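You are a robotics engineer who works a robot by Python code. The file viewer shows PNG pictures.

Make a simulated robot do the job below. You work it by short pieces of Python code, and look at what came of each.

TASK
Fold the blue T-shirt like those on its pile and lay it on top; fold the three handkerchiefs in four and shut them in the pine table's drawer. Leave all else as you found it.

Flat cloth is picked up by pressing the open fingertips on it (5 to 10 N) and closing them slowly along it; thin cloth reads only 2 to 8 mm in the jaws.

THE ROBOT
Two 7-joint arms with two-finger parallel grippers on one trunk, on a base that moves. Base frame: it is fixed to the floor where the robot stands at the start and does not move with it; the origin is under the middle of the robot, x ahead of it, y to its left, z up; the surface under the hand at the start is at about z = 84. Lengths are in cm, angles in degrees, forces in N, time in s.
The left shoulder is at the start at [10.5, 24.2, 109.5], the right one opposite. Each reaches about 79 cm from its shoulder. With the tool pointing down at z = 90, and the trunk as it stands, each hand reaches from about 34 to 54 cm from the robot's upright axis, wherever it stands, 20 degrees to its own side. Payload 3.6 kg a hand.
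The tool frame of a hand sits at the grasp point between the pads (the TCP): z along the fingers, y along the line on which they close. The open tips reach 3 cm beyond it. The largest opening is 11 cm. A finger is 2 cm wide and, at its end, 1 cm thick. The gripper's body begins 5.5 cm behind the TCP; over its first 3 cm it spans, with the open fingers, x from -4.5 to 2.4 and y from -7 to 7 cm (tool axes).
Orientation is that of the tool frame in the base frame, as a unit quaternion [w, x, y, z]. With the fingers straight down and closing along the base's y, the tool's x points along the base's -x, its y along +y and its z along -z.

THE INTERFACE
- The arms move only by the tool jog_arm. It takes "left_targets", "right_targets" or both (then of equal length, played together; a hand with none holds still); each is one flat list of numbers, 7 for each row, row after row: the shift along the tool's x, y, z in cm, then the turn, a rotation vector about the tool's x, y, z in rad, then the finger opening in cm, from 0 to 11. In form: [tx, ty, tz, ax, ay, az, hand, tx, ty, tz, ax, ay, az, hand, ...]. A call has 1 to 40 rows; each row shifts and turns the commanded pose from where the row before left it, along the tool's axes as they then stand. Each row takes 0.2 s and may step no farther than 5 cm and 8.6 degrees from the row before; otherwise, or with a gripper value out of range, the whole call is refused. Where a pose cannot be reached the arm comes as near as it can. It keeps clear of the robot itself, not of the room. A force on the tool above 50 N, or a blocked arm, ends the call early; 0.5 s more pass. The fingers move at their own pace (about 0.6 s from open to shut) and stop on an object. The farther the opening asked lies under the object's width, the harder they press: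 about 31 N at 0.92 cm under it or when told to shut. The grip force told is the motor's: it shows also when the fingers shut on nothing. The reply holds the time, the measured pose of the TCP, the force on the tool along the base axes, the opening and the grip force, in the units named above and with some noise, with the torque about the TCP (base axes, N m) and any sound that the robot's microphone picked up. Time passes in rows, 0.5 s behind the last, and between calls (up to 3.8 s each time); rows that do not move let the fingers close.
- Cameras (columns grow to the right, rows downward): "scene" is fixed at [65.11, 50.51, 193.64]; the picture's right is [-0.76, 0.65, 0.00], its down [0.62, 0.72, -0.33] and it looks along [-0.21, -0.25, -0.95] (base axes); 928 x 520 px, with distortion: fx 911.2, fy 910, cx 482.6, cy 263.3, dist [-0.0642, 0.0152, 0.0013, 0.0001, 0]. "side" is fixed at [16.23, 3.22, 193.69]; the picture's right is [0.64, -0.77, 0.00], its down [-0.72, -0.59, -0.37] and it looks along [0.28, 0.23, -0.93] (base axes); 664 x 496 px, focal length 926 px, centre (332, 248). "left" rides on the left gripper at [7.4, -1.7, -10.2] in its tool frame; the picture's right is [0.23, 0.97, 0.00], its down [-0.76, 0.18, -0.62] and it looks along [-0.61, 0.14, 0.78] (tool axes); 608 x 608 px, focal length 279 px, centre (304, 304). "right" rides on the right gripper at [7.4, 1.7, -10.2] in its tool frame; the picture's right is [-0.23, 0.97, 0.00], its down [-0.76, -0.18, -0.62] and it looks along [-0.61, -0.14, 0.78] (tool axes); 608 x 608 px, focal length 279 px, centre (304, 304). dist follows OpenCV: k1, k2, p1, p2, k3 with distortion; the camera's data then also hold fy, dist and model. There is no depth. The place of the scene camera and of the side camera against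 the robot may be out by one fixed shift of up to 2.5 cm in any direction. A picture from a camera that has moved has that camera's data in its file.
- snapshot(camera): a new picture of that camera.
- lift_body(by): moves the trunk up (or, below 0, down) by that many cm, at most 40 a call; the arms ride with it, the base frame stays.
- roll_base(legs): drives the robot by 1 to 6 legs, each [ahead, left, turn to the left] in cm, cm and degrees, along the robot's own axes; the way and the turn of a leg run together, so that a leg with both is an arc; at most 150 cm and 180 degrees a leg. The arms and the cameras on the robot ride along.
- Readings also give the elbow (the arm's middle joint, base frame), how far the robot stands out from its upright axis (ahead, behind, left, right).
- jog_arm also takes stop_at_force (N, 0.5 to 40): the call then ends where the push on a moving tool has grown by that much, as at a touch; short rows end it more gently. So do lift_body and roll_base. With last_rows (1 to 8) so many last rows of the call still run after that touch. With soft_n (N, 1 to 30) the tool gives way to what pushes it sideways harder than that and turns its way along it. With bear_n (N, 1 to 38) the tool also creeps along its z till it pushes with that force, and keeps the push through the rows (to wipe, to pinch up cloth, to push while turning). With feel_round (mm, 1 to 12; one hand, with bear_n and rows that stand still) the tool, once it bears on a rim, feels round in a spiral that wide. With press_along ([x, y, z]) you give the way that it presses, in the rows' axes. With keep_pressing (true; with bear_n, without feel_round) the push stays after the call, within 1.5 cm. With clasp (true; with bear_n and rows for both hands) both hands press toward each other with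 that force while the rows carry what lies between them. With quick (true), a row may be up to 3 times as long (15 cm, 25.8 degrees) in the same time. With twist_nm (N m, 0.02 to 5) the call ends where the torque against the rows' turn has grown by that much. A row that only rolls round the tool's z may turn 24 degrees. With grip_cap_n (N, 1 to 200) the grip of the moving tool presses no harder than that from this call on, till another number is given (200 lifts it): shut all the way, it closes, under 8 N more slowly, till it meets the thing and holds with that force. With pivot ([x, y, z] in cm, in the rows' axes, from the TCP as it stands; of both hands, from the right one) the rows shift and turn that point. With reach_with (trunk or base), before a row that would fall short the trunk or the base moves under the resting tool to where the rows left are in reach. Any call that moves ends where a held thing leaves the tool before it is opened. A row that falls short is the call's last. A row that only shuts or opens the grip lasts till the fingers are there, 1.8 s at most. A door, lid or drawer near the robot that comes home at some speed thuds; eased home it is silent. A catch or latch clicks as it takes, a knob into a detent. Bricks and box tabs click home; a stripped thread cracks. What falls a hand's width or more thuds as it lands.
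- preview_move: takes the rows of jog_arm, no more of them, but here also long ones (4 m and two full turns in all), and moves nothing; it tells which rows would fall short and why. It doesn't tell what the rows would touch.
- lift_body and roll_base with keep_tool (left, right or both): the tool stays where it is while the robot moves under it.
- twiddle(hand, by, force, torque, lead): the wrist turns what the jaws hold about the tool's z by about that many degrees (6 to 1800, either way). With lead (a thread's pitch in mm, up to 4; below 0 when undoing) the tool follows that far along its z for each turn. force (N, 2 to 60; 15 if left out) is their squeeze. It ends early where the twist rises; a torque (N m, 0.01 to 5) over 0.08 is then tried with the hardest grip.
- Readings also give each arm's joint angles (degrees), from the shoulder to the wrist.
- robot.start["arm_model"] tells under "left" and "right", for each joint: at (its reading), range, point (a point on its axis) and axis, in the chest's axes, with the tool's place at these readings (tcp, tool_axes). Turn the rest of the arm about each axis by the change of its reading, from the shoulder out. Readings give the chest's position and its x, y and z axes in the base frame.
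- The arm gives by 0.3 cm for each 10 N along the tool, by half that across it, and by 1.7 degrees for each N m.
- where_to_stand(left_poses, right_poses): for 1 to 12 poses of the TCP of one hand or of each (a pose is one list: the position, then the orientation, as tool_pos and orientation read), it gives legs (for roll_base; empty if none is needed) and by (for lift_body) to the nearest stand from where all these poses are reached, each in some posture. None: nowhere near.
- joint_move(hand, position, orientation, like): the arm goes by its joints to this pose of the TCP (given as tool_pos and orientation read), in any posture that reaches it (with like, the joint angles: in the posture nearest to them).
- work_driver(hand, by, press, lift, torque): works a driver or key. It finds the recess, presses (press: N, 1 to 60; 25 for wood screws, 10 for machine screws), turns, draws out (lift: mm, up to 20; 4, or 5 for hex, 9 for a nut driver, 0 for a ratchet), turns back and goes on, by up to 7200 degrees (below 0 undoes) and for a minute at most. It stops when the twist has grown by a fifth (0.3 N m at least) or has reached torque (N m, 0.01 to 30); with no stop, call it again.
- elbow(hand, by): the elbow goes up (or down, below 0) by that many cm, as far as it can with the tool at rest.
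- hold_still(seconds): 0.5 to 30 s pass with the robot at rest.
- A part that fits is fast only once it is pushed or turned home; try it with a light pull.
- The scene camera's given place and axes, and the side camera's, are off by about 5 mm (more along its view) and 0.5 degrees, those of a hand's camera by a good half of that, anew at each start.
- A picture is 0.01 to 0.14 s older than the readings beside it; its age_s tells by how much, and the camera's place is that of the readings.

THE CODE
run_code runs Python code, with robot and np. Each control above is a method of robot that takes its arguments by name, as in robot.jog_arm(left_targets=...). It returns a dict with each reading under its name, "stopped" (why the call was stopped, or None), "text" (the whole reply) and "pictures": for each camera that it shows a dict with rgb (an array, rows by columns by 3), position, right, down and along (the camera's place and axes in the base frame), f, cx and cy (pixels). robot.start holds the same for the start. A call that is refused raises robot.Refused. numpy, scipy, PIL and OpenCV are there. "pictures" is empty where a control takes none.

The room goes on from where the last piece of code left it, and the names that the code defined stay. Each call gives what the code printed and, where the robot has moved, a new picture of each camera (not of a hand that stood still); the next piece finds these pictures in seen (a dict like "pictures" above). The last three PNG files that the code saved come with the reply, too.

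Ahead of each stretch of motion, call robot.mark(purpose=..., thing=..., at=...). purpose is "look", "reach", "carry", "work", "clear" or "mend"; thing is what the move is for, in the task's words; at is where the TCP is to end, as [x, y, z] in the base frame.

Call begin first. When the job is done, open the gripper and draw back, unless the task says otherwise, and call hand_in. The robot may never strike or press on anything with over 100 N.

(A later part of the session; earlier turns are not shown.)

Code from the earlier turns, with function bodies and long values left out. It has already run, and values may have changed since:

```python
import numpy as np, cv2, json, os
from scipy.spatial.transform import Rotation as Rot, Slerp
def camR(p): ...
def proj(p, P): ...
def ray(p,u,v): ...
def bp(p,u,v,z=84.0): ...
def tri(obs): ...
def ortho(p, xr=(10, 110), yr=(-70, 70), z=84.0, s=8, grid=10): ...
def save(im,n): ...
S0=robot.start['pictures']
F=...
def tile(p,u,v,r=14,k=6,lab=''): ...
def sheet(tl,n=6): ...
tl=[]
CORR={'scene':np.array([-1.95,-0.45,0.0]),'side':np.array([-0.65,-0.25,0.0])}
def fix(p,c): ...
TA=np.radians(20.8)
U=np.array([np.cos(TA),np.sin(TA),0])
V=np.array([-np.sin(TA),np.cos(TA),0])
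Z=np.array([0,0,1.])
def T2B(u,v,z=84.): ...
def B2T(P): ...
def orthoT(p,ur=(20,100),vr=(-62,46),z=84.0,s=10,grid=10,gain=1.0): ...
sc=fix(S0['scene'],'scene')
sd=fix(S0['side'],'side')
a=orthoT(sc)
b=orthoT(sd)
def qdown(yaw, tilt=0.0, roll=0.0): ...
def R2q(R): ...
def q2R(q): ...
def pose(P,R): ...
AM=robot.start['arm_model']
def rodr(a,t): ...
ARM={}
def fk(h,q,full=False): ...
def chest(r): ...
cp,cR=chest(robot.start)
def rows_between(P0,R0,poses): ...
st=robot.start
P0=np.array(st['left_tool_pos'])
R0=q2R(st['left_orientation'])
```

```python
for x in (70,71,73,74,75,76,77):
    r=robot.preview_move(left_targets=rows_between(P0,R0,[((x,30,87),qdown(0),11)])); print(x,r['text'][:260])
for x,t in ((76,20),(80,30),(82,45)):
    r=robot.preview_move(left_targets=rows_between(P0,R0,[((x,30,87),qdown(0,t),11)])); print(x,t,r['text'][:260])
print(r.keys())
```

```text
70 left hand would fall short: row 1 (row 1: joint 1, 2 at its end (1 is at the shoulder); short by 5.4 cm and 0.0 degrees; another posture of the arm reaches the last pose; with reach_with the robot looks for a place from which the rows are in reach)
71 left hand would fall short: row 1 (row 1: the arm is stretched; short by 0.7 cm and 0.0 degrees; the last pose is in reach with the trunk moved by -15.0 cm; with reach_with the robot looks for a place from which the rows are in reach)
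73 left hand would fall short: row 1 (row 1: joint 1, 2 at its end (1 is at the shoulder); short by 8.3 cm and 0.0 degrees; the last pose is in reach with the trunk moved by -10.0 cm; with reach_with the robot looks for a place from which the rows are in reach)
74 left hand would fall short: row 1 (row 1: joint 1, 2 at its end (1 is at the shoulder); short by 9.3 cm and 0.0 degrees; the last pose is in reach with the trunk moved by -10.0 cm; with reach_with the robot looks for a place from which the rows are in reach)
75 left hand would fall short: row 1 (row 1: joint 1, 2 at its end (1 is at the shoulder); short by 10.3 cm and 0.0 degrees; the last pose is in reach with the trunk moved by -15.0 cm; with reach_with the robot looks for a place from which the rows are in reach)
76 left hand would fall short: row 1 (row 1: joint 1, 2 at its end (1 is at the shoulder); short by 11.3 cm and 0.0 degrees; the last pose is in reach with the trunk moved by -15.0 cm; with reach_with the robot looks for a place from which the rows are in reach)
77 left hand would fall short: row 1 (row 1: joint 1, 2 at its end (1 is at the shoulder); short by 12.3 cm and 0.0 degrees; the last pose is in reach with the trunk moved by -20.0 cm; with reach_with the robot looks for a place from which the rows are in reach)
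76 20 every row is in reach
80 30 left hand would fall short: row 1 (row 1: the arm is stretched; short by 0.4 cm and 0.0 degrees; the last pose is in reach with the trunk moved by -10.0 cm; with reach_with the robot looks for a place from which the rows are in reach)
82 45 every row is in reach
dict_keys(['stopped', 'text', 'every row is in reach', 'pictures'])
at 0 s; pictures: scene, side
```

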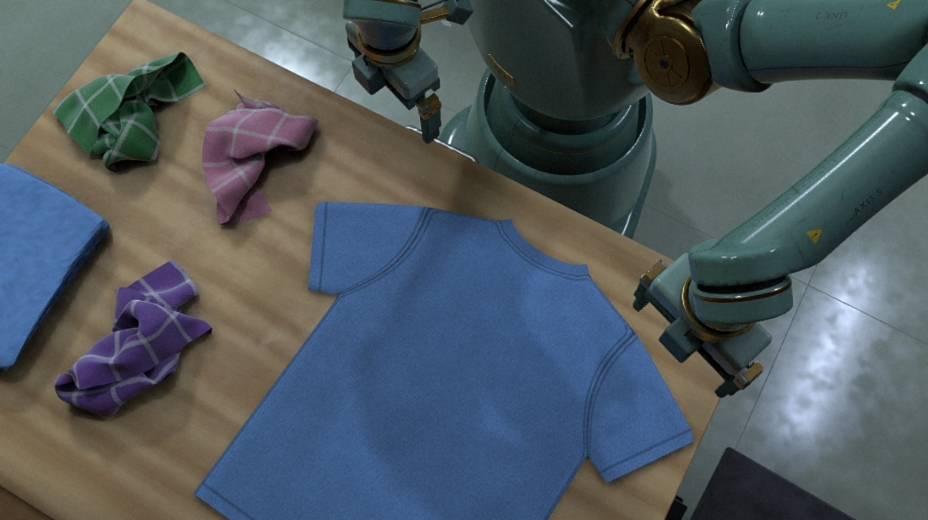

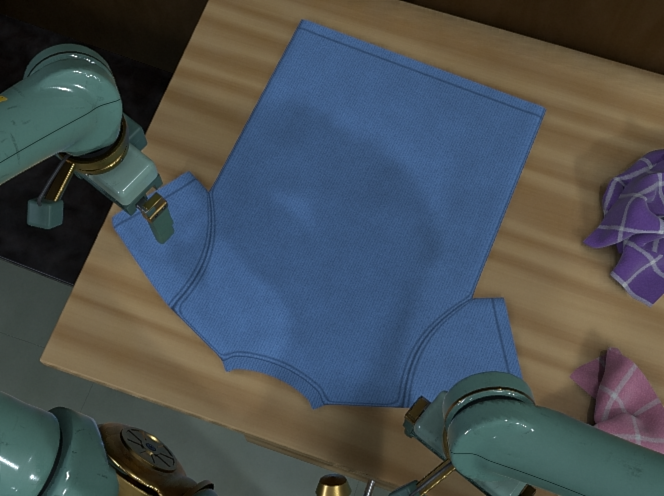

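```python
import time
rc=S0['right']
# handle corners
for a_,b_ in (((246,148),(407,127)),((343,68),(477,161))):
    X,res=tri([(rc,*a_),(sc,*b_)]); print(B2T(X).round(1),res)
# pedestal ring
for z in (50,55,60,65,70,75,80):
    print(z,[np.round(np.linalg.norm(bp(sc,u,v,z)[:2]-np.array([-0.08,0.41])),1) for u,v in ((478,100),(652,110),(565,183),(500,155),(630,163))])
print('base', [ (z,[np.round(bp(sc,u,v,z)[:2],1) for u,v in ((440,135),(657,150),(635,235))]) for z in (10,20,30)])
save(cv2.resize(S0['right']['rgb'][0:220,130:450],None,fx=3,fy=3,interpolation=cv2.INTER_CUBIC),'o1.png')
save(cv2.resize(S0['side']['rgb'][340:496,0:450],None,fx=2.5,fy=2.5,interpolation=cv2.INTER_CUBIC),'o2.png')
save(orthoT(sc,ur=(32,88),vr=(-60,-15),z=85.5,s=20,grid=5,gain=1.5),'o3.png')
```

```text
[ 28.5 -14.1  77. ] [np.float64(0.03357110853044869), np.float64(0.0335711085304571)]
[28.5 -3.  76.8] [np.float64(0.2591210768643966), np.float64(0.25912107686439007)]
50 [np.float64(16.4), np.float64(14.6), np.float64(14.9), np.float64(15.7), np.float64(14.9)]
55 [np.float64(16.4), np.float64(14.0), np.float64(17.2), np.float64(17.3), np.float64(16.2)]
60 [np.float64(16.8), np.float64(13.9), np.float64(19.4), np.float64(19.1), np.float64(17.8)]
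65 [np.float64(17.7), np.float64(14.4), np.float64(21.7), np.float64(21.1), np.float64(19.6)]
70 [np.float64(18.9), np.float64(15.5), np.float64(24.0), np.float64(23.1), np.float64(21.5)]
75 [np.float64(20.5), np.float64(17.0), np.float64(26.3), np.float64(25.2), np.float64(23.5)]
80 [np.float64(22.3), np.float64(18.9), np.float64(28.5), np.float64(27.3), np.float64(25.6)]
base [(10, [array([  9.2, -27.2]), array([-25.1,   7.3]), array([-7.2, 18.8])]), (20, [array([ 12.2, -23. ]), array([-20.3,   9.6]), array([-3.4, 20.5])]), (30, [array([ 15.1, -18.7]), array([-15.5,  12. ]), array([ 0.4, 22.2])])]
at 0 s; pictures: o1.png, o2.png, o3.png
```

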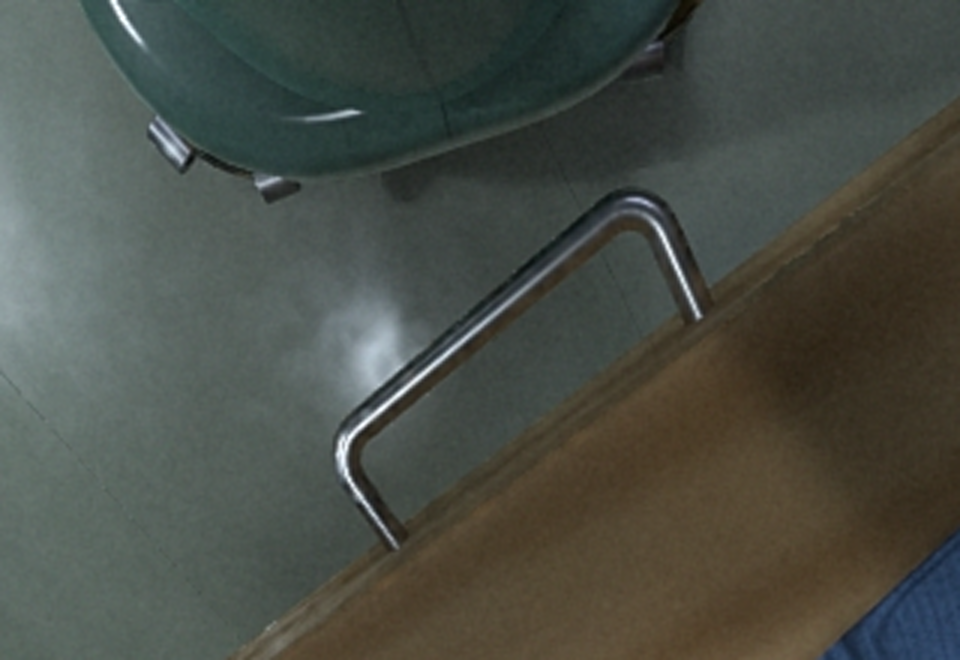

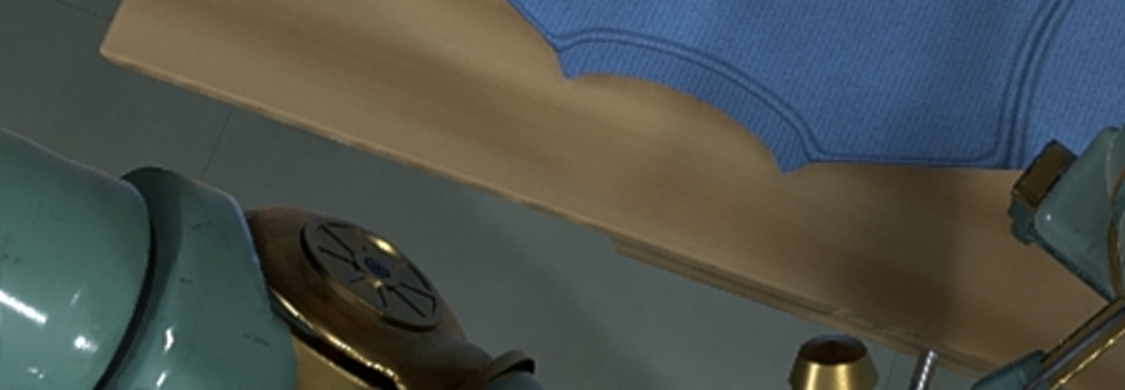

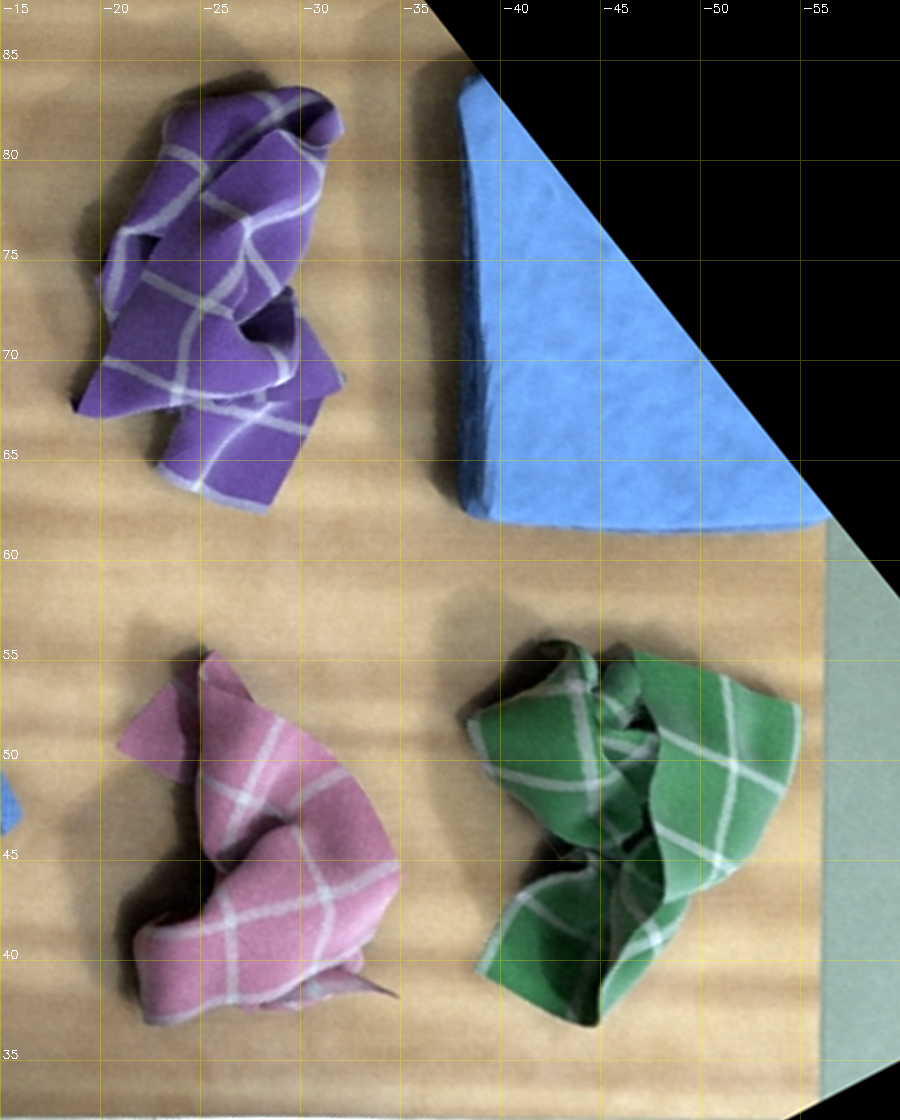

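```python
save(np.hstack([ortho(rc,xr=(-30,60),yr=(-45,45),z=12,s=6),ortho(sc,xr=(-40,50),yr=(-45,45),z=20,s=6)]),'o1.png')
st=robot.start
def cur(h): return np.array(st[h+'_tool_pos'],float), q2R(st[h+'_orientation'])
def ease(t): return t*t*(3-2*t)
def dense(P0,R0,g0,wps,round_=0.0):
    """dense polyline through waypoints (P,R,g); corners rounded by smoothing"""
    Ps=[np.array(P0,float)];Rs=[R0];gs=[g0]
    for P,R,g in wps:
        P=np.array(P,float); rv=Rot.from_matrix(Rs[-1].T@R).as_rotvec(); Pa,Ra,ga=Ps[-1],Rs[-1],gs[-1]
        n=max(1,int(np.ceil(max(np.linalg.norm(P-Pa),np.degrees(np.linalg.norm(rv))*0.5)/0.25)))
        for i in range(1,n+1):
            t=i/n; Ps.append(Pa+(P-Pa)*t); Rs.append(Ra@Rot.from_rotvec(rv*t).as_matrix()); gs.append(ga+(g-ga)*t)
    Ps=np.array(Ps); k=int(round_/0.25)
    if k>0:
        Q=Ps.copy(); n=len(Ps)
        for i in range(n):
            w=min(k,i,n-1-i); Q[i]=Ps[i-w:i+w+1].mean(0)
        Ps=Q
    return Ps,Rs,np.array(gs)
def prof(n,ramp=0.25):
    t=(np.arange(n)+0.5)/n; v=np.minimum(1,np.minimum(t,1-t)/ramp+0.15) if ramp>0 else np.ones(n)
    return np.cumsum(v)/v.sum()
def sample(D,ts):
    Ps,Rs,gs=D; out=[]
    for t in ts:
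        x=t*(len(Ps)-1); i=min(int(x),len(Ps)-2); f=x-i
        out.append((Ps[i]*(1-f)+Ps[i+1]*f, Rs[i]@Rot.from_rotvec(Rot.from_matrix(Rs[i].T@Rs[i+1]).as_rotvec()*f).as_matrix(), float(gs[i]*(1-f)+gs[i+1]*f)))
    return out
GAP={'left':11.0,'right':11.0}
def plan(left=None,right=None,step=3.5,round_=3.0,ramp=0.25,start=None,n=None):
    W={h:w for h,w in (('left',left),('right',right)) if w}
    s0={h:(start[h] if start else cur(h)+(GAP[h],)) for h in W}
    D={h:dense(*s0[h],W[h],round_) for h in W}
    if n is None:
        L=max((len(d[0])-1)*0.25 for d in D.values()); n=max(1,int(np.ceil(L/step)))
        while prof(n,ramp).size>1 and np.diff(np.r_[0,prof(n,ramp)]).max()*L>min(step*1.15,4.2): n+=1
    return {h:sample(D[h],prof(n,ramp)) for h in W}
def torows(pl,start=None):
    return {h+'_targets':rows_between(*((start[h][:2]) if start else cur(h)),p) for h,p in pl.items()}
def brief(r):
    s='stopped=%s t=%.1f'%(r.get('stopped'),r.get('clock',0))
    for h in ('left','right'):
        if h+'_tool_pos' in r: s+='\n %s T%s F%s gap %.2f grip %.1f elbT %s q %s'%(h[0],B2T(r[h+'_tool_pos']).round(2),r[h+'_contact_force'],r[h+'_finger_gap'],r[h+'_grip_force'],B2T(r[h+'_elbow']).round(0),np.round(r[h+'_joint angles']).astype(int).tolist())
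    return s
def upd(r,show=True):
    global st
    st={**st,**r}
    if show: print(brief(r))
    return r
def run(pl,show=True,**kw):
    n=len(next(iter(pl.values()))); r=None
    for i in range(0,n,40):
        part={h:p[i:i+40] for h,p in pl.items()}
        r=upd(robot.jog_arm(**torows(part),**kw),show and (i+40>=n))
        for h in part: GAP[h]=part[h][-1][2]
        if r['stopped']:
            if not(show and i+40>=n): print(brief(r))
            break
    return r
def prev(pl,start=None):
    n=len(next(iter(pl.values()))); idx=np.unique(np.round(np.linspace(0,n-1,min(n,40))).astype(int))
    return robot.preview_move(**torows({h:[p[i] for i in idx] for h,p in pl.items()},start))['text']
def basepose():
    x,y,hd=st['robot x, y, heading']; return np.array([x,y,0.]),hd
def emu(pl,stance):
    """poses as they would lie if the robot stood at stance (u,v,heading in table frame)"""
    b,hd=basepose(); s=T2B(stance[0],stance[1],0); Rz=Rot.from_euler('z',hd-(stance[2]+20.8),degrees=True).as_matrix()
    return {h:[(Rz@(P-s)+b,Rz@R,g) for P,R,g in p] for h,p in pl.items()}
def legs_to(u,v,hdT):
    b,hd=basepose(); d=Rot.from_euler('z',-hd,degrees=True).as_matrix()@(T2B(u,v,0)-b); return d[0],d[1],hdT+20.8-hd
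# shirt frame
SA=np.radians(16.1); Aa=np.array([np.cos(SA),np.sin(SA),0]); Bb=np.array([-np.sin(SA),np.cos(SA),0])
pts={}
for k,d in F.items():
    pts[k]=np.mean([bp(fix(S0[c],c),*uv,84.2) for c,uv in d.items()],0); print(k,(pts[k]@Aa).round(1),(pts[k]@Bb).round(1),B2T(pts[k]).round(1))
```

```text
A 47.9 43.5 [51.3 39.4 84.2]
B 57.9 37.3 [60.8 32.4 84.2]
C 56.6 33.7 [59.2 28.9 84.2]
D 35.8 21.2 [37.4 18.2 84.2]
E 35.9 9.5 [36.6  6.5 84.2]
F 47.9 -12.9 [ 46.7 -16.8  84.2]
G 58.0 -6.4 [ 57.3 -11.2  84.2]
H 56.5 -3.1 [56.1 -7.7 84.2]
I 85.7 -2.6 [85.2 -9.6 84.2]
J 85.8 33.6 [88.3 26.4 84.2]
at 0 s; pictures: o1.png
```

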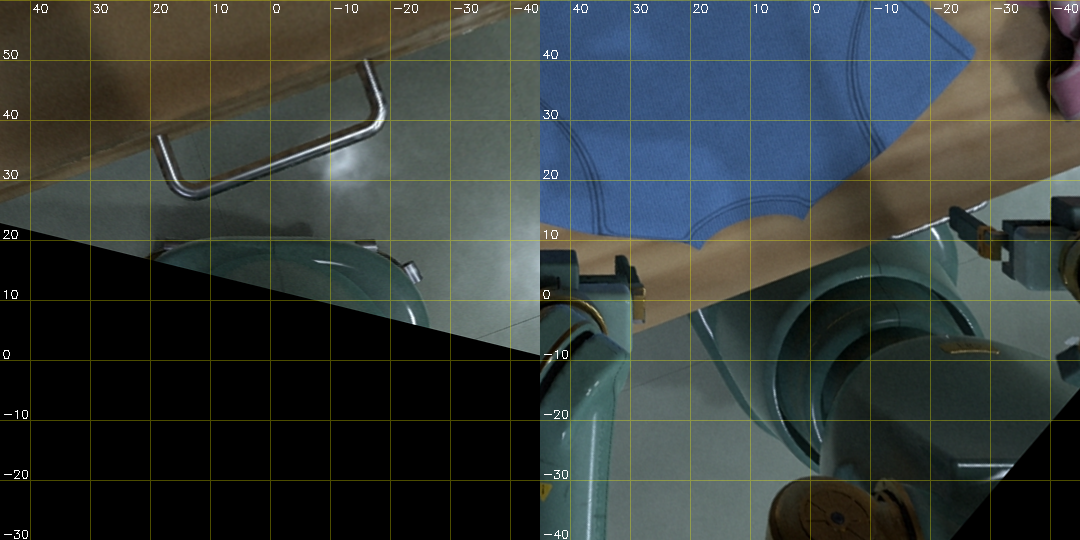

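```python
ZT=84.0
def SP(a,b,z=ZT): return Aa*a+Bb*b+Z*z
def tipdrop(R):
    # how far the lowest fingertip corner lies under the tip's middle (closed fingers)
    return abs(R[2,0])*0.8+abs(R[2,1])*0.9
def tcp_at(tip,R,extra=0.0):
    """TCP for the middle of the fingertips over 'tip', lowest corner at tip's z"""
    return np.array(tip,float)-3*R[:,2]+Z*(tipdrop(R)+extra)
def ori(yaw,tilt=0,roll=0): return qdown(yaw,tilt,roll)
def arc(h_a,b_start,b_end,hgt,yaw,tilt,roll,g,n=10,z_end=0.8,z0=ZT):
    out=[]
    for i in range(1,n+1):
        t=i/n; th=np.pi*t; R=ori(yaw,tilt,roll*t)
        b=b_start+(b_end-b_start)*(1-np.cos(th))/2
        out.append((tcp_at(SP(h_a,b,z0+hgt*np.sin(th)+z_end*t),R),R,g))
    return out
def side_paths(sgn,tf=30,tn=15,rf=35,rn=30):
    # sgn=-1: right side, +1: left side
    b0=15.35; far='left' if sgn<0 else 'right'; near='right' if sgn<0 else 'left'
    W={}
    for h,a,bs,be,hg,t,r in ((far,83.5,15.0,7.0,5,tf,rf),(near,49,24.8,-2.6,11,tn,rn)):
        R=ori(16.1,t); P=tcp_at(SP(a,b0+sgn*bs),R)
        W[h]=[[(P+Z*8,R,4)],[(P,R,4)],arc(a,b0+sgn*bs,b0+sgn*be,hg,16.1,t,sgn*r,0)]
    return W
def chain(W,ns):
    s={h:cur(h)+(11,) for h in W}; out={h:[] for h in W}
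    for i,n in enumerate(ns):
        pl=plan(**{h:W[h][i] for h in W},start=s,n=n,ramp=0)
        for h in W: out[h]+=pl[h]; s[h]=pl[h][-1]
    return out
def test_stance(W,stance,ns=(10,2,12)):
    b,hd=basepose()
    We={h:[emu({h:seg},stance)[h] for seg in W[h]] for h in W}
    return prev(chain(We,ns))
print(ori(0,0,30)[:,2])
W=side_paths(-1)
for stance in [(10,10,-25),(10,10,-40),(10,10,-55),(8,16,-30),(8,16,-45),(4,24,-30),(4,24,-45),(11,4,-30),(11,4,-45)]:
    print(stance,test_stance(W,stance)[:330],'\n')
```

```text
[ 0.         0.5       -0.8660254]
(10, 10, -25) left hand would fall short: row 9, 10, 11, 12, 13, 14, 15, 16, 17 (row 9: joint 1, 2 at its end (1 is at the shoulder); short by 2.7 cm and 2.0 degrees; another posture of the arm reaches the last pose; with reach_with the robot looks for a place from which the rows are in reach)
right hand would fall short: row 21, 22, 23, 24 ( 

(10, 10, -40) right hand would fall short: row 19, 20, 21, 22, 23, 24 (row 19: joint 2 at its end (1 is at the shoulder); short by 3.4 cm and 2.0 degrees; no clear posture reaches the last pose from here; it does with the base 0.0 cm ahead and 20.0 to the left and the trunk moved by 15.0; with reach_with the robot looks for a place from which 

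(10, 10, -55) right hand would fall short: row 16, 17, 18, 19, 20, 21, 22, 23, 24 (row 16: joint 2 at its end (1 is at the shoulder); short by 2.3 cm and 2.0 degrees; no clear posture reaches the last pose from here; it does with the base -21.2 cm ahead and 21.2 to the left; with reach_with the robot looks for a place from which the rows are  

(8, 16, -30) left hand would fall short: row 9, 10, 11, 12, 13, 14, 15, 16, 17, 18 (row 9: joint 1, 2 at its end (1 is at the shoulder); short by 4.3 cm and 3.0 degrees; another posture of the arm reaches the last pose; with reach_with the robot looks for a place from which the rows are in reach)
right hand would fall short: row 21, 22, 23,  

(8, 16, -45) right hand would fall short: row 19, 20, 21, 22, 23, 24 (row 19: joint 2 at its end (1 is at the shoulder); short by 2.3 cm and 2.0 degrees; no clear posture reaches the last pose from here; it does with the base -14.1 cm ahead and 14.1 to the left; with reach_with the robot looks for a place from which the rows are in reach) 

(4, 24, -30) left hand would fall short: row 7, 8, 9, 10, 11, 12, 13, 14, 15, 16, 17, 18, 19, 20, 21, 22, 23, 24 (row 7: joint 1, 2 at its end (1 is at the shoulder); short by 0.9 cm and 1.0 degrees; another posture of the arm reaches the last pose; with reach_with the robot looks for a place from which the rows are in reach)
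right hand woul 

(4, 24, -45) left hand would fall short: row 10, 12 (row 10: joint 1, 2 at its end (1 is at the shoulder); short by 4.4 cm and 5.0 degrees; another posture of the arm reaches the last pose; with reach_with the robot looks for a place from which the rows are in reach)
right hand would fall short: row 20, 21, 22, 23, 24 (row 20: joint 2 at its 

(11, 4, -30) right hand would fall short: row 19, 20, 21, 22, 23, 24 (row 19: joint 2 at its end (1 is at the shoulder); short by 3.2 cm and 2.0 degrees; no clear posture reaches the last pose from here; it does with the base 0.0 cm ahead and 20.0 to the left and the trunk moved by 15.0; with reach_with the robot looks for a place from which 

(11, 4, -45) right hand would fall short: row 16, 17, 18, 19, 20, 21, 22, 23, 24 (row 16: joint 2 at its end (1 is at the shoulder); short by 0.7 cm and 1.0 degrees; no clear posture reaches the last pose from here; it does with the base -21.2 cm ahead and 21.2 to the left; with reach_with the robot looks for a place from which the rows are
at 0 s; pictures: scene, side
```

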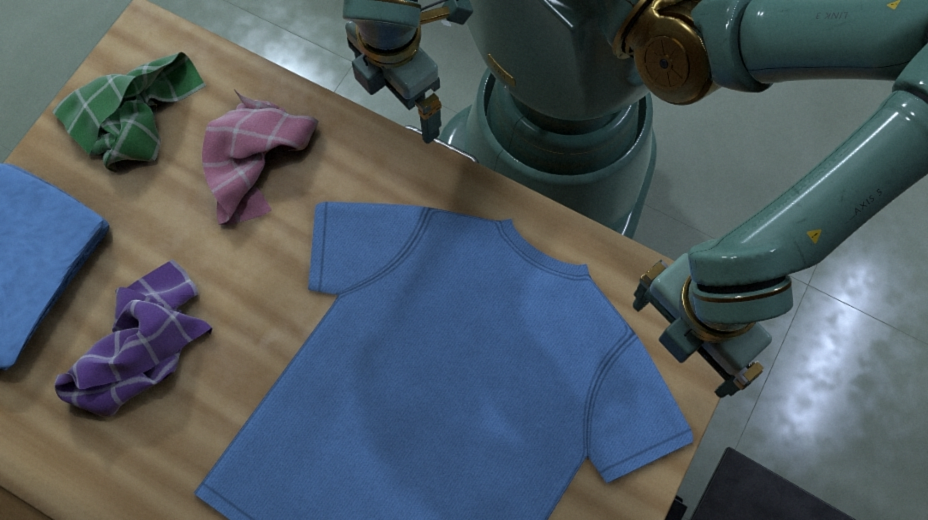

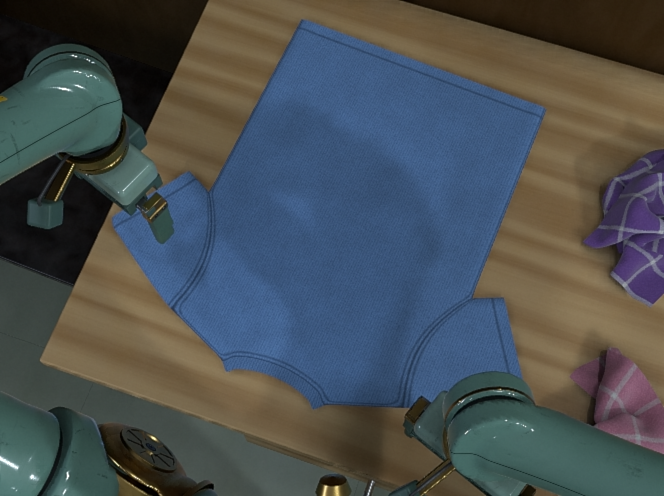

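```python
def pk1(w,p,q):
    p=p-w*(w@p); q=q-w*(w@q); return np.arctan2(w@np.cross(p,q),p@q)
def pk2(w1,w2,p,q):
    c=w1@w2; al=(c*(w2@p)-w1@q)/(c*c-1); be=(c*(w1@q)-w2@p)/(c*c-1); x=np.cross(w1,w2)
    g2=(p@p-al*al-be*be-2*al*be*c)/(x@x)
    if g2<0: return []
    return [(pk1(w1,z,q),pk1(w2,p,z)) for z in (al*w1+be*w2+s*np.sqrt(g2)*x for s in (1,-1))]
def dec3(w1,w2,w3,R):
    out=[]
    for t1,t2 in pk2(w1,w2,w3,R@w3):
        R3=(rodr(w1,t1)@rodr(w2,t2)).T@R; p=np.cross(w3,w2); out.append((t1,t2,pk1(w3,p,R3@p)))
    return out
def wrap(q,rng):
    mid=rng.mean(1); return (q-mid+180)%360-180+mid
def ik_all(h,P,R,sw=np.arange(-180,180,10),ch=None):
    """P,R in chest frame; returns list of (swivel,q,margin,elbow)"""
    a=ARM[h]; S=a['pt'][1]; E=a['pt'][3]; Wp=a['pt'][5]; ax=a['ax']
    Rg=R@a['R'].T; Wd=P+Rg@(Wp-a['tcp']); d=np.linalg.norm(Wd-S)
    l1=np.linalg.norm(E-S); l2=np.linalg.norm(Wp-E)
    if d>l1+l2-0.03 or d<10: return []
    bend=np.degrees(np.arccos(np.clip((d*d-l1*l1-l2*l2)/(2*l1*l2),-1,1)))
    bend0=np.degrees(np.arccos((E-S)@(Wp-E)/l1/l2)); t4=np.radians(bend-bend0)
    R4=rodr(ax[3],t4); W1=E+R4@(Wp-E)
    n0=(W1-S)/np.linalg.norm(W1-S); e0=(E-S)-n0*(n0@(E-S)); e0/=np.linalg.norm(e0); F0=np.stack([n0,e0,np.cross(n0,e0)],1)
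    n=(Wd-S)/d; up=Z-n*n[2]; up/=np.linalg.norm(up); side=np.cross(up,n)*(1 if h=='left' else -1)
    out=[]
    for s in sw:
        e=up*np.cos(np.radians(s))+side*np.sin(np.radians(s))
        Rs=np.stack([n,e,np.cross(n,e)],1)@F0.T
        for t in dec3(ax[0],ax[1],ax[2],Rs):
            for w in dec3(ax[4],ax[5],ax[6],(Rs@R4).T@Rg):
                q=wrap(a['at']+np.degrees(np.r_[t,t4,w]),a['rng'])
                m=np.minimum(q-a['rng'][:,0],a['rng'][:,1]-q).min()
                if m>0: out.append((s,q,m,S+Rs@(E-S),Wd))
    return out
def chest_at(stance,d=0.):
    """chest pose for a stand (u,v,heading T) and a trunk lowered by d from the start (estimate)"""
    pitch=np.radians(13.72+0.76*d); Rz=Rot.from_euler('z',stance[2]+20.8,degrees=True).as_matrix()
    return T2B(stance[0],stance[1],0)+Rz@np.array([36.5*np.sin(pitch),0,109.95-d]), Rz@rodr(np.array([0,1.,0]),pitch)
def ikw(h,P,R,ch,**k):
    cp,cR=ch; return [(s,q,m,cR@E+cp,cR@W+cp) for s,q,m,E,W in ik_all(h,cR.T@(np.array(P)-cp),cR.T@R,**k)]
for h in ARM:
    sol=ikw(h,*cur(h),chest(st)); 
    for s,q,m,E,W_ in sol:
        if np.abs(q-st[h+'_joint angles']).max()<25: print(h,s,q.round(0),round(m),E.round(0))
def segdist(a,b,c,d):
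    t=np.linspace(0,1,9)[:,None]; A=a+(b-a)*t; B=c+(d-c)*t; return np.linalg.norm(A[:,None]-B[None],axis=2).min()
def best(h,P,R,ch,sw=np.arange(20,131,15)):
    sol=[s for s in ikw(h,P,R,ch,sw=sw) if s[3][2]>98 and s[1][1]<88]
    return max(sol,key=lambda s:min(s[2],25)-0.03*abs(s[0]-70)) if sol else None
def score(poses,stance,d=0):
    ch=chest_at(stance,d); mm=99; cl=99
    for pr in poses:
        seg={}
        for h,(P,R) in pr.items():
            s=best(h,P,R,ch)
            if s is None: return -1,-1
            mm=min(mm,s[2]); S=ch[1]@ARM[h]['pt'][1]+ch[0]; seg[h]=[(S,s[3]),(s[3],s[4]),(s[4],P)]
        if len(seg)==2: cl=min(cl,min(segdist(*x,*y) for x in seg['left'] for y in seg['right']))
    return round(mm,1),round(cl,1)
def keyposes(W): return [{h:W[h][i][j][:2] for h in W} for i,j in ((1,0),(2,4),(2,-1))]
t0=time.time()
for (tf,tn,rf,rn) in ((30,15,35,30),(35,25,30,15),(35,25,30,0)):
    K=keyposes(side_paths(-1,tf,tn,rf,rn)); res=[]
    for u,v in ((11,0),(11,5),(11,10),(9,15),(6,20),(3,25)):
        for hd in (-10,-20,-30,-40,-50):
            for d in (0,10):
                res.append((score(K,(u,v,hd),d),(u,v,hd,d)))
    res=[r for r in res if r[0][0]>0]; res.sort(key=lambda r:-min(r[0][0],r[0][1]-5)); print((tf,tn,rf,rn),[(float(a),float(b),c) for (a,b),c in res[:8]])
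print(time.time()-t0)
```

```text
left 60 [ 33. 142. -27. 120. 159. -83.  24.] 5 [  5.  44. 133.]
left 70 [ 38. 134. -25. 120. 156. -91.  33.] 8 [  4.  47. 130.]
left 80 [  43.  127.  -23.  120.  154. -101.   43.] 10 [  4.  50. 126.]
left 90 [  49.  119.  -23.  120.  155. -112.   52.] 9 [  4.  52. 123.]
right 40 [ 143.    6. -109.  116.  143.  -75.  117.] 21 [ 35. -25. 129.]
right 50 [ 135.    8. -102.  116.  140.  -85.  125.] 24 [ 38. -26. 125.]
right 60 [127.   9. -95. 116. 138. -95. 133.] 26 [ 39. -26. 121.]
right 70 [ 118.   10.  -88.  116.  138. -106.  141.] 26 [ 41. -27. 118.]
(30, 15, 35, 30) []
(35, 25, 30, 15) [(4.4, 15.9, (9, 15, -20, 0)), (2.1, 16.6, (6, 20, -30, 0)), (0.5, 14.6, (9, 15, -20, 10))]
(35, 25, 30, 0) [(11.4, 21.4, (6, 20, -30, 0)), (9.5, 20.5, (9, 15, -20, 0)), (9.0, 20.5, (6, 20, -30, 10)), (4.5, 17.3, (11, 10, -20, 0)), (4.3, 20.8, (3, 25, -40, 10)), (3.6, 18.4, (9, 15, -30, 0)), (0.9, 16.0, (9, 15, -30, 10)), (0.5, 19.6, (9, 15, -20, 10))]
4.5218586921691895
at 0 s; pictures: none, as the robot has not moved
```

```python
OUT=np.array([(20.5,0),(20.5,18.5),(15.5,26.5),(8,27),(-26,9),(-28,0)]); OUT=np.vstack([OUT,OUT*[1,-1]])
def base_ok(stance,lim=30.5):
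    c,s=np.cos(np.radians(stance[2])),np.sin(np.radians(stance[2])); P=OUT@np.array([[c,s],[-s,c]])+np.array(stance[:2])
    near=(P[:,1]>26)|(P[:,1]<-42.5)
    return not (P[near,0]>lim).any()
t0=time.time()
for (tf,tn,rf,rn) in ((35,25,30,15),(40,30,35,15),(45,35,35,20),(40,40,35,20),(40,10,35,15)):
    K=keyposes(side_paths(-1,tf,tn,rf,rn)); res=[]
    for u in (2,5,8,11):
      for v in (4,8,12,16,20,24,28):
        for hd in (-5,-15,-25,-35,-45):
            if not base_ok((u,v,hd)): continue
            for d in (-8,0,8):
                res.append((score(K,(u,v,hd),d),(u,v,hd,d)))
    res=[r for r in res if r[0][0]>0]; res.sort(key=lambda r:-min(r[0][0],r[0][1]-8)); print((tf,tn,rf,rn),[(float(a),float(b),c) for (a,b),c in res[:6]])
print(time.time()-t0)
```

```text
(35, 25, 30, 15) [(2.6, 13.4, (5, 12, -15, 8)), (0.6, 10.7, (8, 4, -5, 0))]
(40, 30, 35, 15) [(3.6, 15.2, (8, 12, -15, 0)), (2.8, 13.4, (2, 12, -15, 8)), (1.4, 14.0, (5, 12, -15, 8)), (0.8, 15.7, (5, 16, -25, 0)), (0.6, 17.0, (2, 24, -35, 8)), (0.4, 9.9, (2, 4, -5, 8))]
(45, 35, 35, 20) [(3.1, 15.0, (2, 20, -25, 8)), (0.9, 14.4, (8, 12, -15, 0)), (0.1, 12.1, (2, 12, -15, 8))]
(40, 40, 35, 20) [(0.4, 15.6, (5, 16, -25, 0)), (0.2, 12.3, (2, 12, -15, 8))]
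(40, 10, 35, 15) [(3.7, 14.9, (8, 12, -15, 0)), (2.7, 15.3, (8, 12, -15, 8)), (2.6, 14.2, (11, 8, -5, 0)), (2.2, 14.9, (5, 12, -15, 8)), (1.7, 14.7, (8, 8, -5, 8)), (1.4, 13.3, (5, 8, -5, 8))]
21.79132652282715
at 0 s; pictures: none, as the robot has not moved
```

```python
t0=time.time()
for (tf,tn,rf,rn) in ((35,25,30,5),(40,25,30,5),(40,15,35,5),(45,20,35,5),(40,20,35,0)):
    K=keyposes(side_paths(-1,tf,tn,rf,rn)); res=[]
    for u in (3,5,7,9):
      for v in (10,13,16,19,22,25):
        for hd in (-10,-15,-20,-25,-30,-35):
            if not base_ok((u,v,hd)): continue
            for d in (0,6):
                res.append((score(K,(u,v,hd),d),(u,v,hd,d)))
    res=[r for r in res if r[0][0]>0]; res.sort(key=lambda r:-min(r[0][0],r[0][1]-10)); print((tf,tn,rf,rn),[(float(a),float(b),c) for (a,b),c in res[:6]])
print(time.time()-t0)
```

```text
(35, 25, 30, 5) [(6.9, 16.2, (7, 10, -15, 0)), (5.5, 15.5, (5, 10, -15, 6)), (5.2, 16.5, (5, 13, -20, 6)), (5.5, 15.0, (3, 10, -15, 6)), (5.0, 16.1, (3, 13, -20, 6)), (4.9, 17.2, (5, 16, -25, 6))]
(40, 25, 30, 5) [(9.1, 19.6, (3, 22, -30, 6)), (9.8, 18.8, (3, 19, -25, 6)), (10.2, 17.9, (3, 16, -20, 6)), (6.6, 17.0, (5, 13, -20, 0)), (6.4, 17.4, (5, 13, -15, 6)), (6.4, 18.0, (5, 16, -25, 0))]
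(40, 15, 35, 5) [(10.0, 18.8, (7, 13, -15, 6)), (9.8, 18.6, (3, 16, -20, 6)), (8.6, 19.4, (3, 19, -25, 6)), (11.3, 18.3, (5, 13, -15, 6)), (8.3, 17.4, (5, 10, -10, 6)), (7.3, 17.6, (9, 10, -10, 0))]
(45, 20, 35, 5) [(9.3, 19.4, (3, 19, -25, 6)), (10.2, 18.6, (3, 16, -20, 6)), (8.2, 20.1, (3, 22, -30, 6)), (10.3, 18.2, (5, 13, -15, 6)), (10.3, 18.1, (7, 13, -15, 0)), (11.1, 17.6, (3, 13, -15, 6))]
(40, 20, 35, 0) [(11.4, 21.8, (3, 22, -30, 6)), (12.6, 21.2, (3, 19, -25, 6)), (10.2, 20.3, (3, 16, -20, 6)), (10.3, 19.9, (5, 13, -15, 6)), (9.6, 19.1, (5, 13, -20, 0)), (9.1, 20.2, (5, 16, -25, 0))]
10.324507713317871
at 0 s; pictures: none, as the robot has not moved
```

```python
robot.mark(purpose='reach',thing='blue T-shirt',at=[float(x) for x in SP(49,-9.4,95)])
l=legs_to(4.5,17,-20.7); print(l)
upd(robot.roll_base(legs=[[l[0],l[1],0.0]]),False)
r=upd(robot.lift_body(by=-6)); print(r['text'])
```

```text
(np.float64(-1.720289911989924), np.float64(17.083046319310682), 1.4155343563970746e-15)
stopped=None t=3.4
 l T[ 51.75  48.51 100.  ] F[-0.2, 0.1, -0.1] gap 11.00 grip 0.1 elbT [ 25.  57. 126.] q [44, 142, -30, 123, 158, -86, 25]
 r T[38.02  6.04 92.25] F[-0.4, 0.2, 0.3] gap 11.00 grip 0.1 elbT [ 31. -20. 122.] q [146, 6, -105, 120, 142, -76, 124]
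clock: 3.4
left_tool_pos: [31.15, 63.73, 100.0]
left_orientation: [0.003, -0.001, 1.0, -0.002]
left_contact_force: [-0.2, 0.1, -0.1]
left_ft_torque: [-0.01, -0.02, 0.0]
left_finger_gap: 11.0
left_grip_force: 0.1
left_joint angles: [44.4, 142.3, -30.5, 123.3, 158.1, -85.7, 24.9]
left_elbow: [2.91, 61.61, 125.8]
right_tool_pos: [33.4, 19.15, 92.25]
right_orientation: [0.003, 0.004, 1.0, 0.001]
right_contact_force: [-0.4, 0.2, 0.3]
right_ft_torque: [-0.03, -0.05, 0.0]
right_finger_gap: 11.0
right_grip_force: 0.1
right_joint angles: [146.5, 6.2, -104.9, 120.2, 142.1, -76.0, 123.6]
right_elbow: [36.21, -7.5, 122.3]
trunk travel left (down, up): [-15.3, 61.0]
robot x, y, heading: [-1.74, 17.33, -0.2]
stands out: [45.0, 29.0, 54.0, 32.0]
chest position: [9.37, 17.23, 103.93]
chest axes: [[0.9511, -0.0006, -0.3089], [0.0006, 1.0, -0.0003], [0.3089, 0.0001, 0.9511]]
at 3 s; pictures: scene, right, left, side
```

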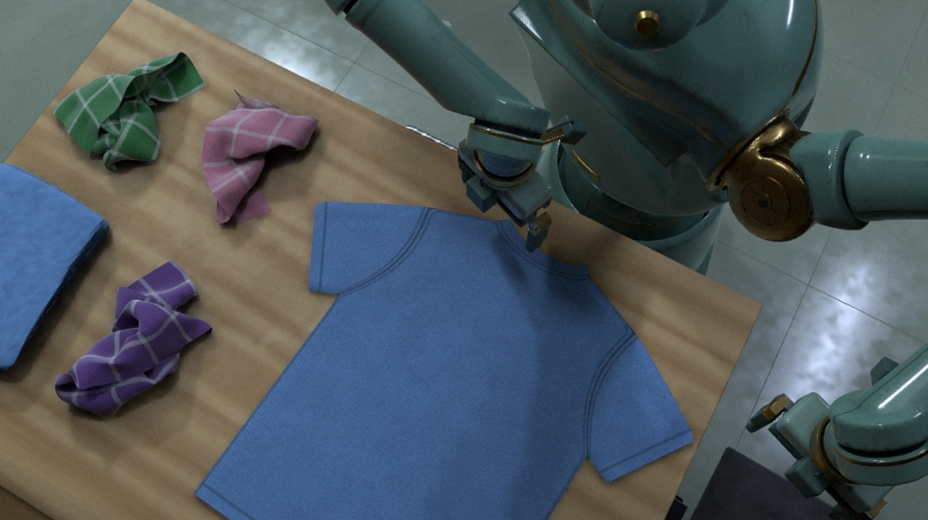

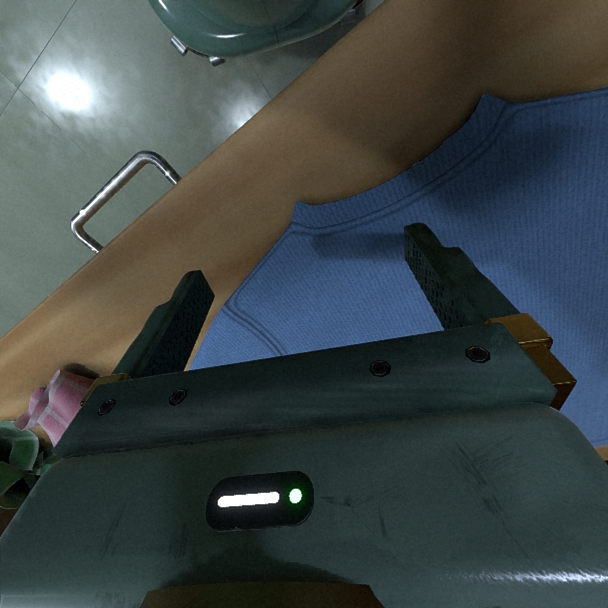

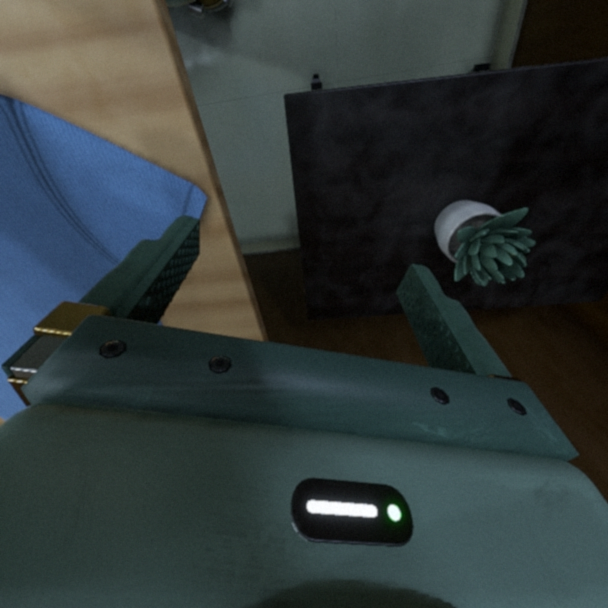

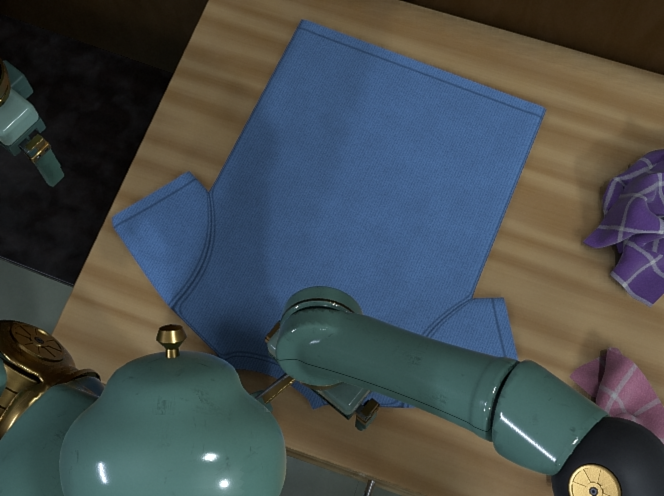

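```python
def chest_at(stance,d=6.):
    pitch=np.radians(13.72+0.713*d); Rz=Rot.from_euler('z',stance[2]+20.8,degrees=True).as_matrix()
    return T2B(stance[0],stance[1],0)+Rz@np.array([36.0*np.sin(pitch),0,109.95-d]), Rz@rodr(np.array([0,1.,0]),pitch)
def show_ik(h,P,R,ch=None,sw=np.arange(0,131,20)):
    for s,q,m,E,W_ in ikw(h,P,R,ch or chest(st),sw=sw): print(' ',h,s,q.round(0).astype(int).tolist(),'m',round(m),'elb',B2T(E).round(0))
RL=ori(16.1,38); PL=tcp_at(SP(83.5,0.2),RL); RR=ori(16.1,18); PR=tcp_at(SP(49.2,-9.4),RR)
show_ik('left',PL+Z*6,RL); print(); show_ik('left',PL,RL); print()
Re=ori(16.1,25,-35); show_ik('left',tcp_at(SP(83.5,8.3,85),Re),Re); print()
show_ik('right',PR,RR); print(); Re=ori(16.1,18,-5); show_ik('right',tcp_at(SP(49.2,18,85),Re),Re)
print(prev(plan(left=[(PL+Z*7,RL,4),(PL,RL,4)],right=[(cur('right')[0]+Z*3,cur('right')[1],9),(PR+Z*7,RR,4),(PR,RR,4)])))
```

```text
left 40 [118, -15, -130, 18, 125, -73, 72] m 8 elb [ 49.  15. 107.]
  left 40 [118, -15, -130, 18, -96, 73, -148] m 8 elb [ 49.  15. 107.]
  left 60 [116, -13, -111, 18, 106, -77, 74] m 10 elb [ 49.  15. 106.]
  left 60 [116, -13, -111, 18, -117, 77, -149] m 10 elb [ 49.  15. 106.]
  left 80 [113, -13, -91, 18, 88, -81, 74] m 10 elb [ 49.  15. 106.]
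  left 80 [113, -13, -91, 18, -138, 81, -152] m 10 elb [ 49.  15. 106.]
  left 100 [110, -13, -72, 18, 70, -84, 74] m 10 elb [ 49.  15. 105.]
  left 100 [110, -13, -72, 18, -158, 84, -155] m 6 elb [ 49.  15. 105.]
  left 120 [107, -14, -53, 18, 52, -86, 72] m 9 elb [ 49.  15. 105.]

  left 40 [114, -14, -132, 21, 119, -66, 76] m 9 elb [ 50.  15. 104.]
  left 40 [114, -14, -132, 21, -97, 66, -141] m 9 elb [ 50.  15. 104.]
  left 60 [111, -12, -113, 21, 101, -71, 77] m 11 elb [ 50.  16. 104.]
  left 60 [111, -12, -113, 21, -118, 71, -142] m 11 elb [ 50.  16. 104.]
  left 80 [107, -11, -94, 21, 83, -76, 78] m 12 elb [ 50.  16. 103.]
  left 80 [107, -11, -94, 21, -139, 76, -145] m 12 elb [ 50.  16. 103.]
  left 100 [104, -11, -75, 21, 66, -79, 76] m 12 elb [ 50.  16. 102.]
  left 100 [104, -11, -75, 21, -159, 79, -149] m 5 elb [ 50.  16. 102.]
  left 120 [100, -13, -56, 21, 49, -82, 74] m 10 elb [ 50.  15. 101.]

  left 40 [130, 17, -142, 61, 159, -29, 42] m 5 elb [ 55.  31. 112.]
  left 40 [130, 17, -142, 61, -36, 28, -152] m 5 elb [ 55.  31. 112.]
  left 60 [122, 23, -122, 61, 130, -37, 61] m 25 elb [ 56.  34. 109.]
  left 60 [122, 23, -122, 61, -69, 37, -138] m 25 elb [ 56.  34. 109.]
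  left 80 [112, 27, -101, 61, 111, -49, 70] m 46 elb [ 56.  35. 105.]
  left 80 [112, 27, -101, 61, -94, 49, -136] m 36 elb [ 56.  35. 105.]
  left 100 [101, 27, -78, 61, 98, -61, 74] m 50 elb [ 56.  35. 100.]
  left 100 [101, 27, -78, 61, -115, 61, -140] m 32 elb [ 56.  35. 100.]
  left 120 [91, 23, -56, 61, 87, -74, 74] m 46 elb [56. 34. 96.]
  left 120 [91, 23, -56, 61, -134, 74, -147] m 25 elb [56. 34. 96.]

  right 40 [152, 26, -137, 123, 107, -51, 84] m 10 elb [ 25. -29. 122.]
  right 40 [152, 26, -137, 123, -99, 51, -123] m 10 elb [ 25. -29. 122.]
  right 60 [136, 36, -118, 123, 106, -73, 91] m 21 elb [ 25. -34. 115.]
  right 60 [136, 36, -118, 123, -115, 73, -130] m 21 elb [ 25. -34. 115.]
  right 60 [-44, 144, 62, 123, 106, -73, 91] m 3 elb [ 25. -34. 115.]
  right 60 [-44, 144, 62, 123, -115, 73, -130] m 3 elb [ 25. -34. 115.]
  right 80 [115, 41, -95, 123, 107, -96, 97] m 21 elb [ 25. -37. 106.]
  right 80 [115, 41, -95, 123, -131, 96, -141] m 21 elb [ 25. -37. 106.]
  right 80 [-65, 139, 85, 123, 107, -96, 97] m 1 elb [ 25. -37. 106.]
  right 80 [-65, 139, 85, 123, -131, 96, -141] m 1 elb [ 25. -37. 106.]
  right 100 [93, 39, -70, 123, 111, -120, 104] m 21 elb [ 26. -36.  98.]
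  right 100 [93, 39, -70, 123, -151, 120, -159] m 13 elb [ 26. -36.  98.]
  right 120 [76, 30, -49, 123, 122, -151, 117] m 13 elb [ 26. -32.  90.]

  right 20 [149, -20, -116, 95, 130, -66, 105] m 3 elb [ 33.  -6. 121.]
  right 20 [149, -20, -116, 95, -86, 66, -112] m 3 elb [ 33.  -6. 121.]
  right 40 [135, -15, -106, 95, 122, -85, 115] m 8 elb [ 37. -10. 116.]
  right 40 [135, -15, -106, 95, -107, 85, -114] m 8 elb [ 37. -10. 116.]
  right 60 [121, -12, -95, 95, 117, -105, 124] m 11 elb [ 39. -12. 110.]
  right 60 [121, -12, -95, 95, -129, 105, -122] m 11 elb [ 39. -12. 110.]
  right 80 [107, -13, -84, 95, 116, -127, 133] m 10 elb [ 39. -12. 103.]
  right 80 [107, -13, -84, 95, -154, 127, -137] m 10 elb [ 39. -12. 103.]
  right 100 [92, -15, -73, 95, 121, -154, 146] m 8 elb [ 39. -10.  96.]
left hand would fall short: row 14, 15, 16, 17, 18, 19 (row 14: joint 2 at its end (1 is at the shoulder); short by 2.7 cm and 2.0 degrees; another posture of the arm reaches the last pose; with reach_with the robot looks for a place from which the rows are in reach)
at 3 s; pictures: scene, side
```

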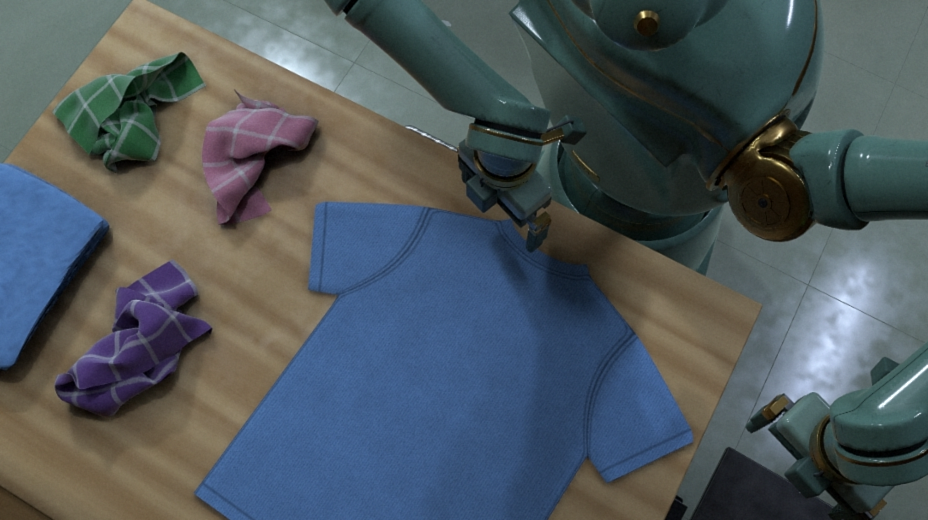

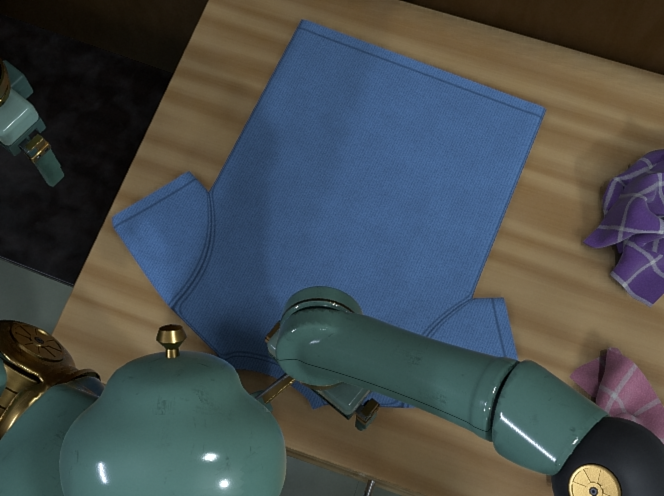

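```python
RL=ori(16.1,40); PL=tcp_at(SP(83.3,0.2),RL)
def jpath(h,q1):
    q0=np.array(st[h+'_joint angles']); cp,cR=chest(st)
    for t in np.linspace(0,1,7):
        P,R,pts,_=fk(h,q0+(np.array(q1)-q0)*t,True); print('  tcp',B2T(cR@P+cp).round(0),'elb',B2T(cR@pts[3]+cp).round(0),'wr',B2T(cR@pts[5]+cp).round(0))
Ppre=PL+Z*9-Aa*2+Bb*2
sol=[s for s in ikw('left',Ppre,RL,chest(st),sw=[60]) if s[1][5]<0][0]; print(sol[1].round(0)); jpath('left',sol[1])
robot.mark(purpose='reach',thing='blue T-shirt, right sleeve',at=[float(x) for x in PR])
run(plan(right=[(cur('right')[0]+Z*2+Aa*4-Bb*6,ori(5,6),8),(PR+Z*4,RR,4)]))
robot.mark(purpose='reach',thing='blue T-shirt, right hem corner',at=[float(x) for x in PL])
upd(robot.joint_move(hand='left',position=[float(x) for x in Ppre],orientation=R2q(RL),like=[float(x) for x in sol[1]]))
run(plan(left=[(PL+Z*3,RL,4)],step=2.5))
```

```text
[ 123.    1. -109.   49.  100.  -82.   92.]
  tcp [ 52.  48. 100.] elb [ 25.  57. 126.] wr [ 52.  49. 119.]
  tcp [58. 51. 94.] elb [ 29.  64. 115.] wr [ 57.  56. 112.]
  tcp [66. 46. 86.] elb [ 37.  64. 105.] wr [ 64.  54. 103.]
  tcp [72. 35. 80.] elb [46. 57. 99.] wr [72. 44. 97.]
  tcp [77. 21. 80.] elb [54. 47. 99.] wr [76. 28. 98.]
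  tcp [80.  8. 85.] elb [ 57.  34. 104.] wr [ 74.  11. 103.]
  tcp [79. -4. 96.] elb [ 53.  22. 111.] wr [ 67.  -3. 110.]
stopped=None t=5.8
 l T[51.81 48.47 99.9 ] F[-0.1, 0.1, 0.1] gap 11.00 grip 0.0 elbT [ 25.  57. 126.] q [44, 142, -30, 123, 158, -86, 25]
 r T[ 47.3  -13.38  91.06] F[0.3, -0.3, 0.3] gap 4.00 grip 0.0 elbT [ 24. -35. 115.] q [137, 39, -111, 123, 114, -82, 90]
stopped=None t=10.9
 l T[79.29 -4.36 95.82] F[-0.2, 0.5, -0.7] gap 11.00 grip 0.1 elbT [ 53.  22. 110.] q [122, 2, -105, 49, 98, -85, 93]
 r T[ 47.31 -13.4   91.04] F[-0.2, -0.3, 0.6] gap 4.00 grip 0.0 elbT [ 24. -35. 115.] q [137, 39, -111, 123, 114, -82, 90]
stopped=None t=11.8
 l T[81.04 -6.46 89.81] F[-0.1, 0.6, -0.9] gap 3.99 grip 0.1 elbT [ 52.  18. 106.] q [114, -6, -105, 33, 92, -77, 86]
 r T[ 47.33 -13.43  91.02] F[-0.1, 0.0, 0.5] gap 4.00 grip 0.0 elbT [ 24. -35. 115.] q [137, 39, -111, 123, 114, -82, 90]
at 12 s; pictures: scene, right, left, side
```

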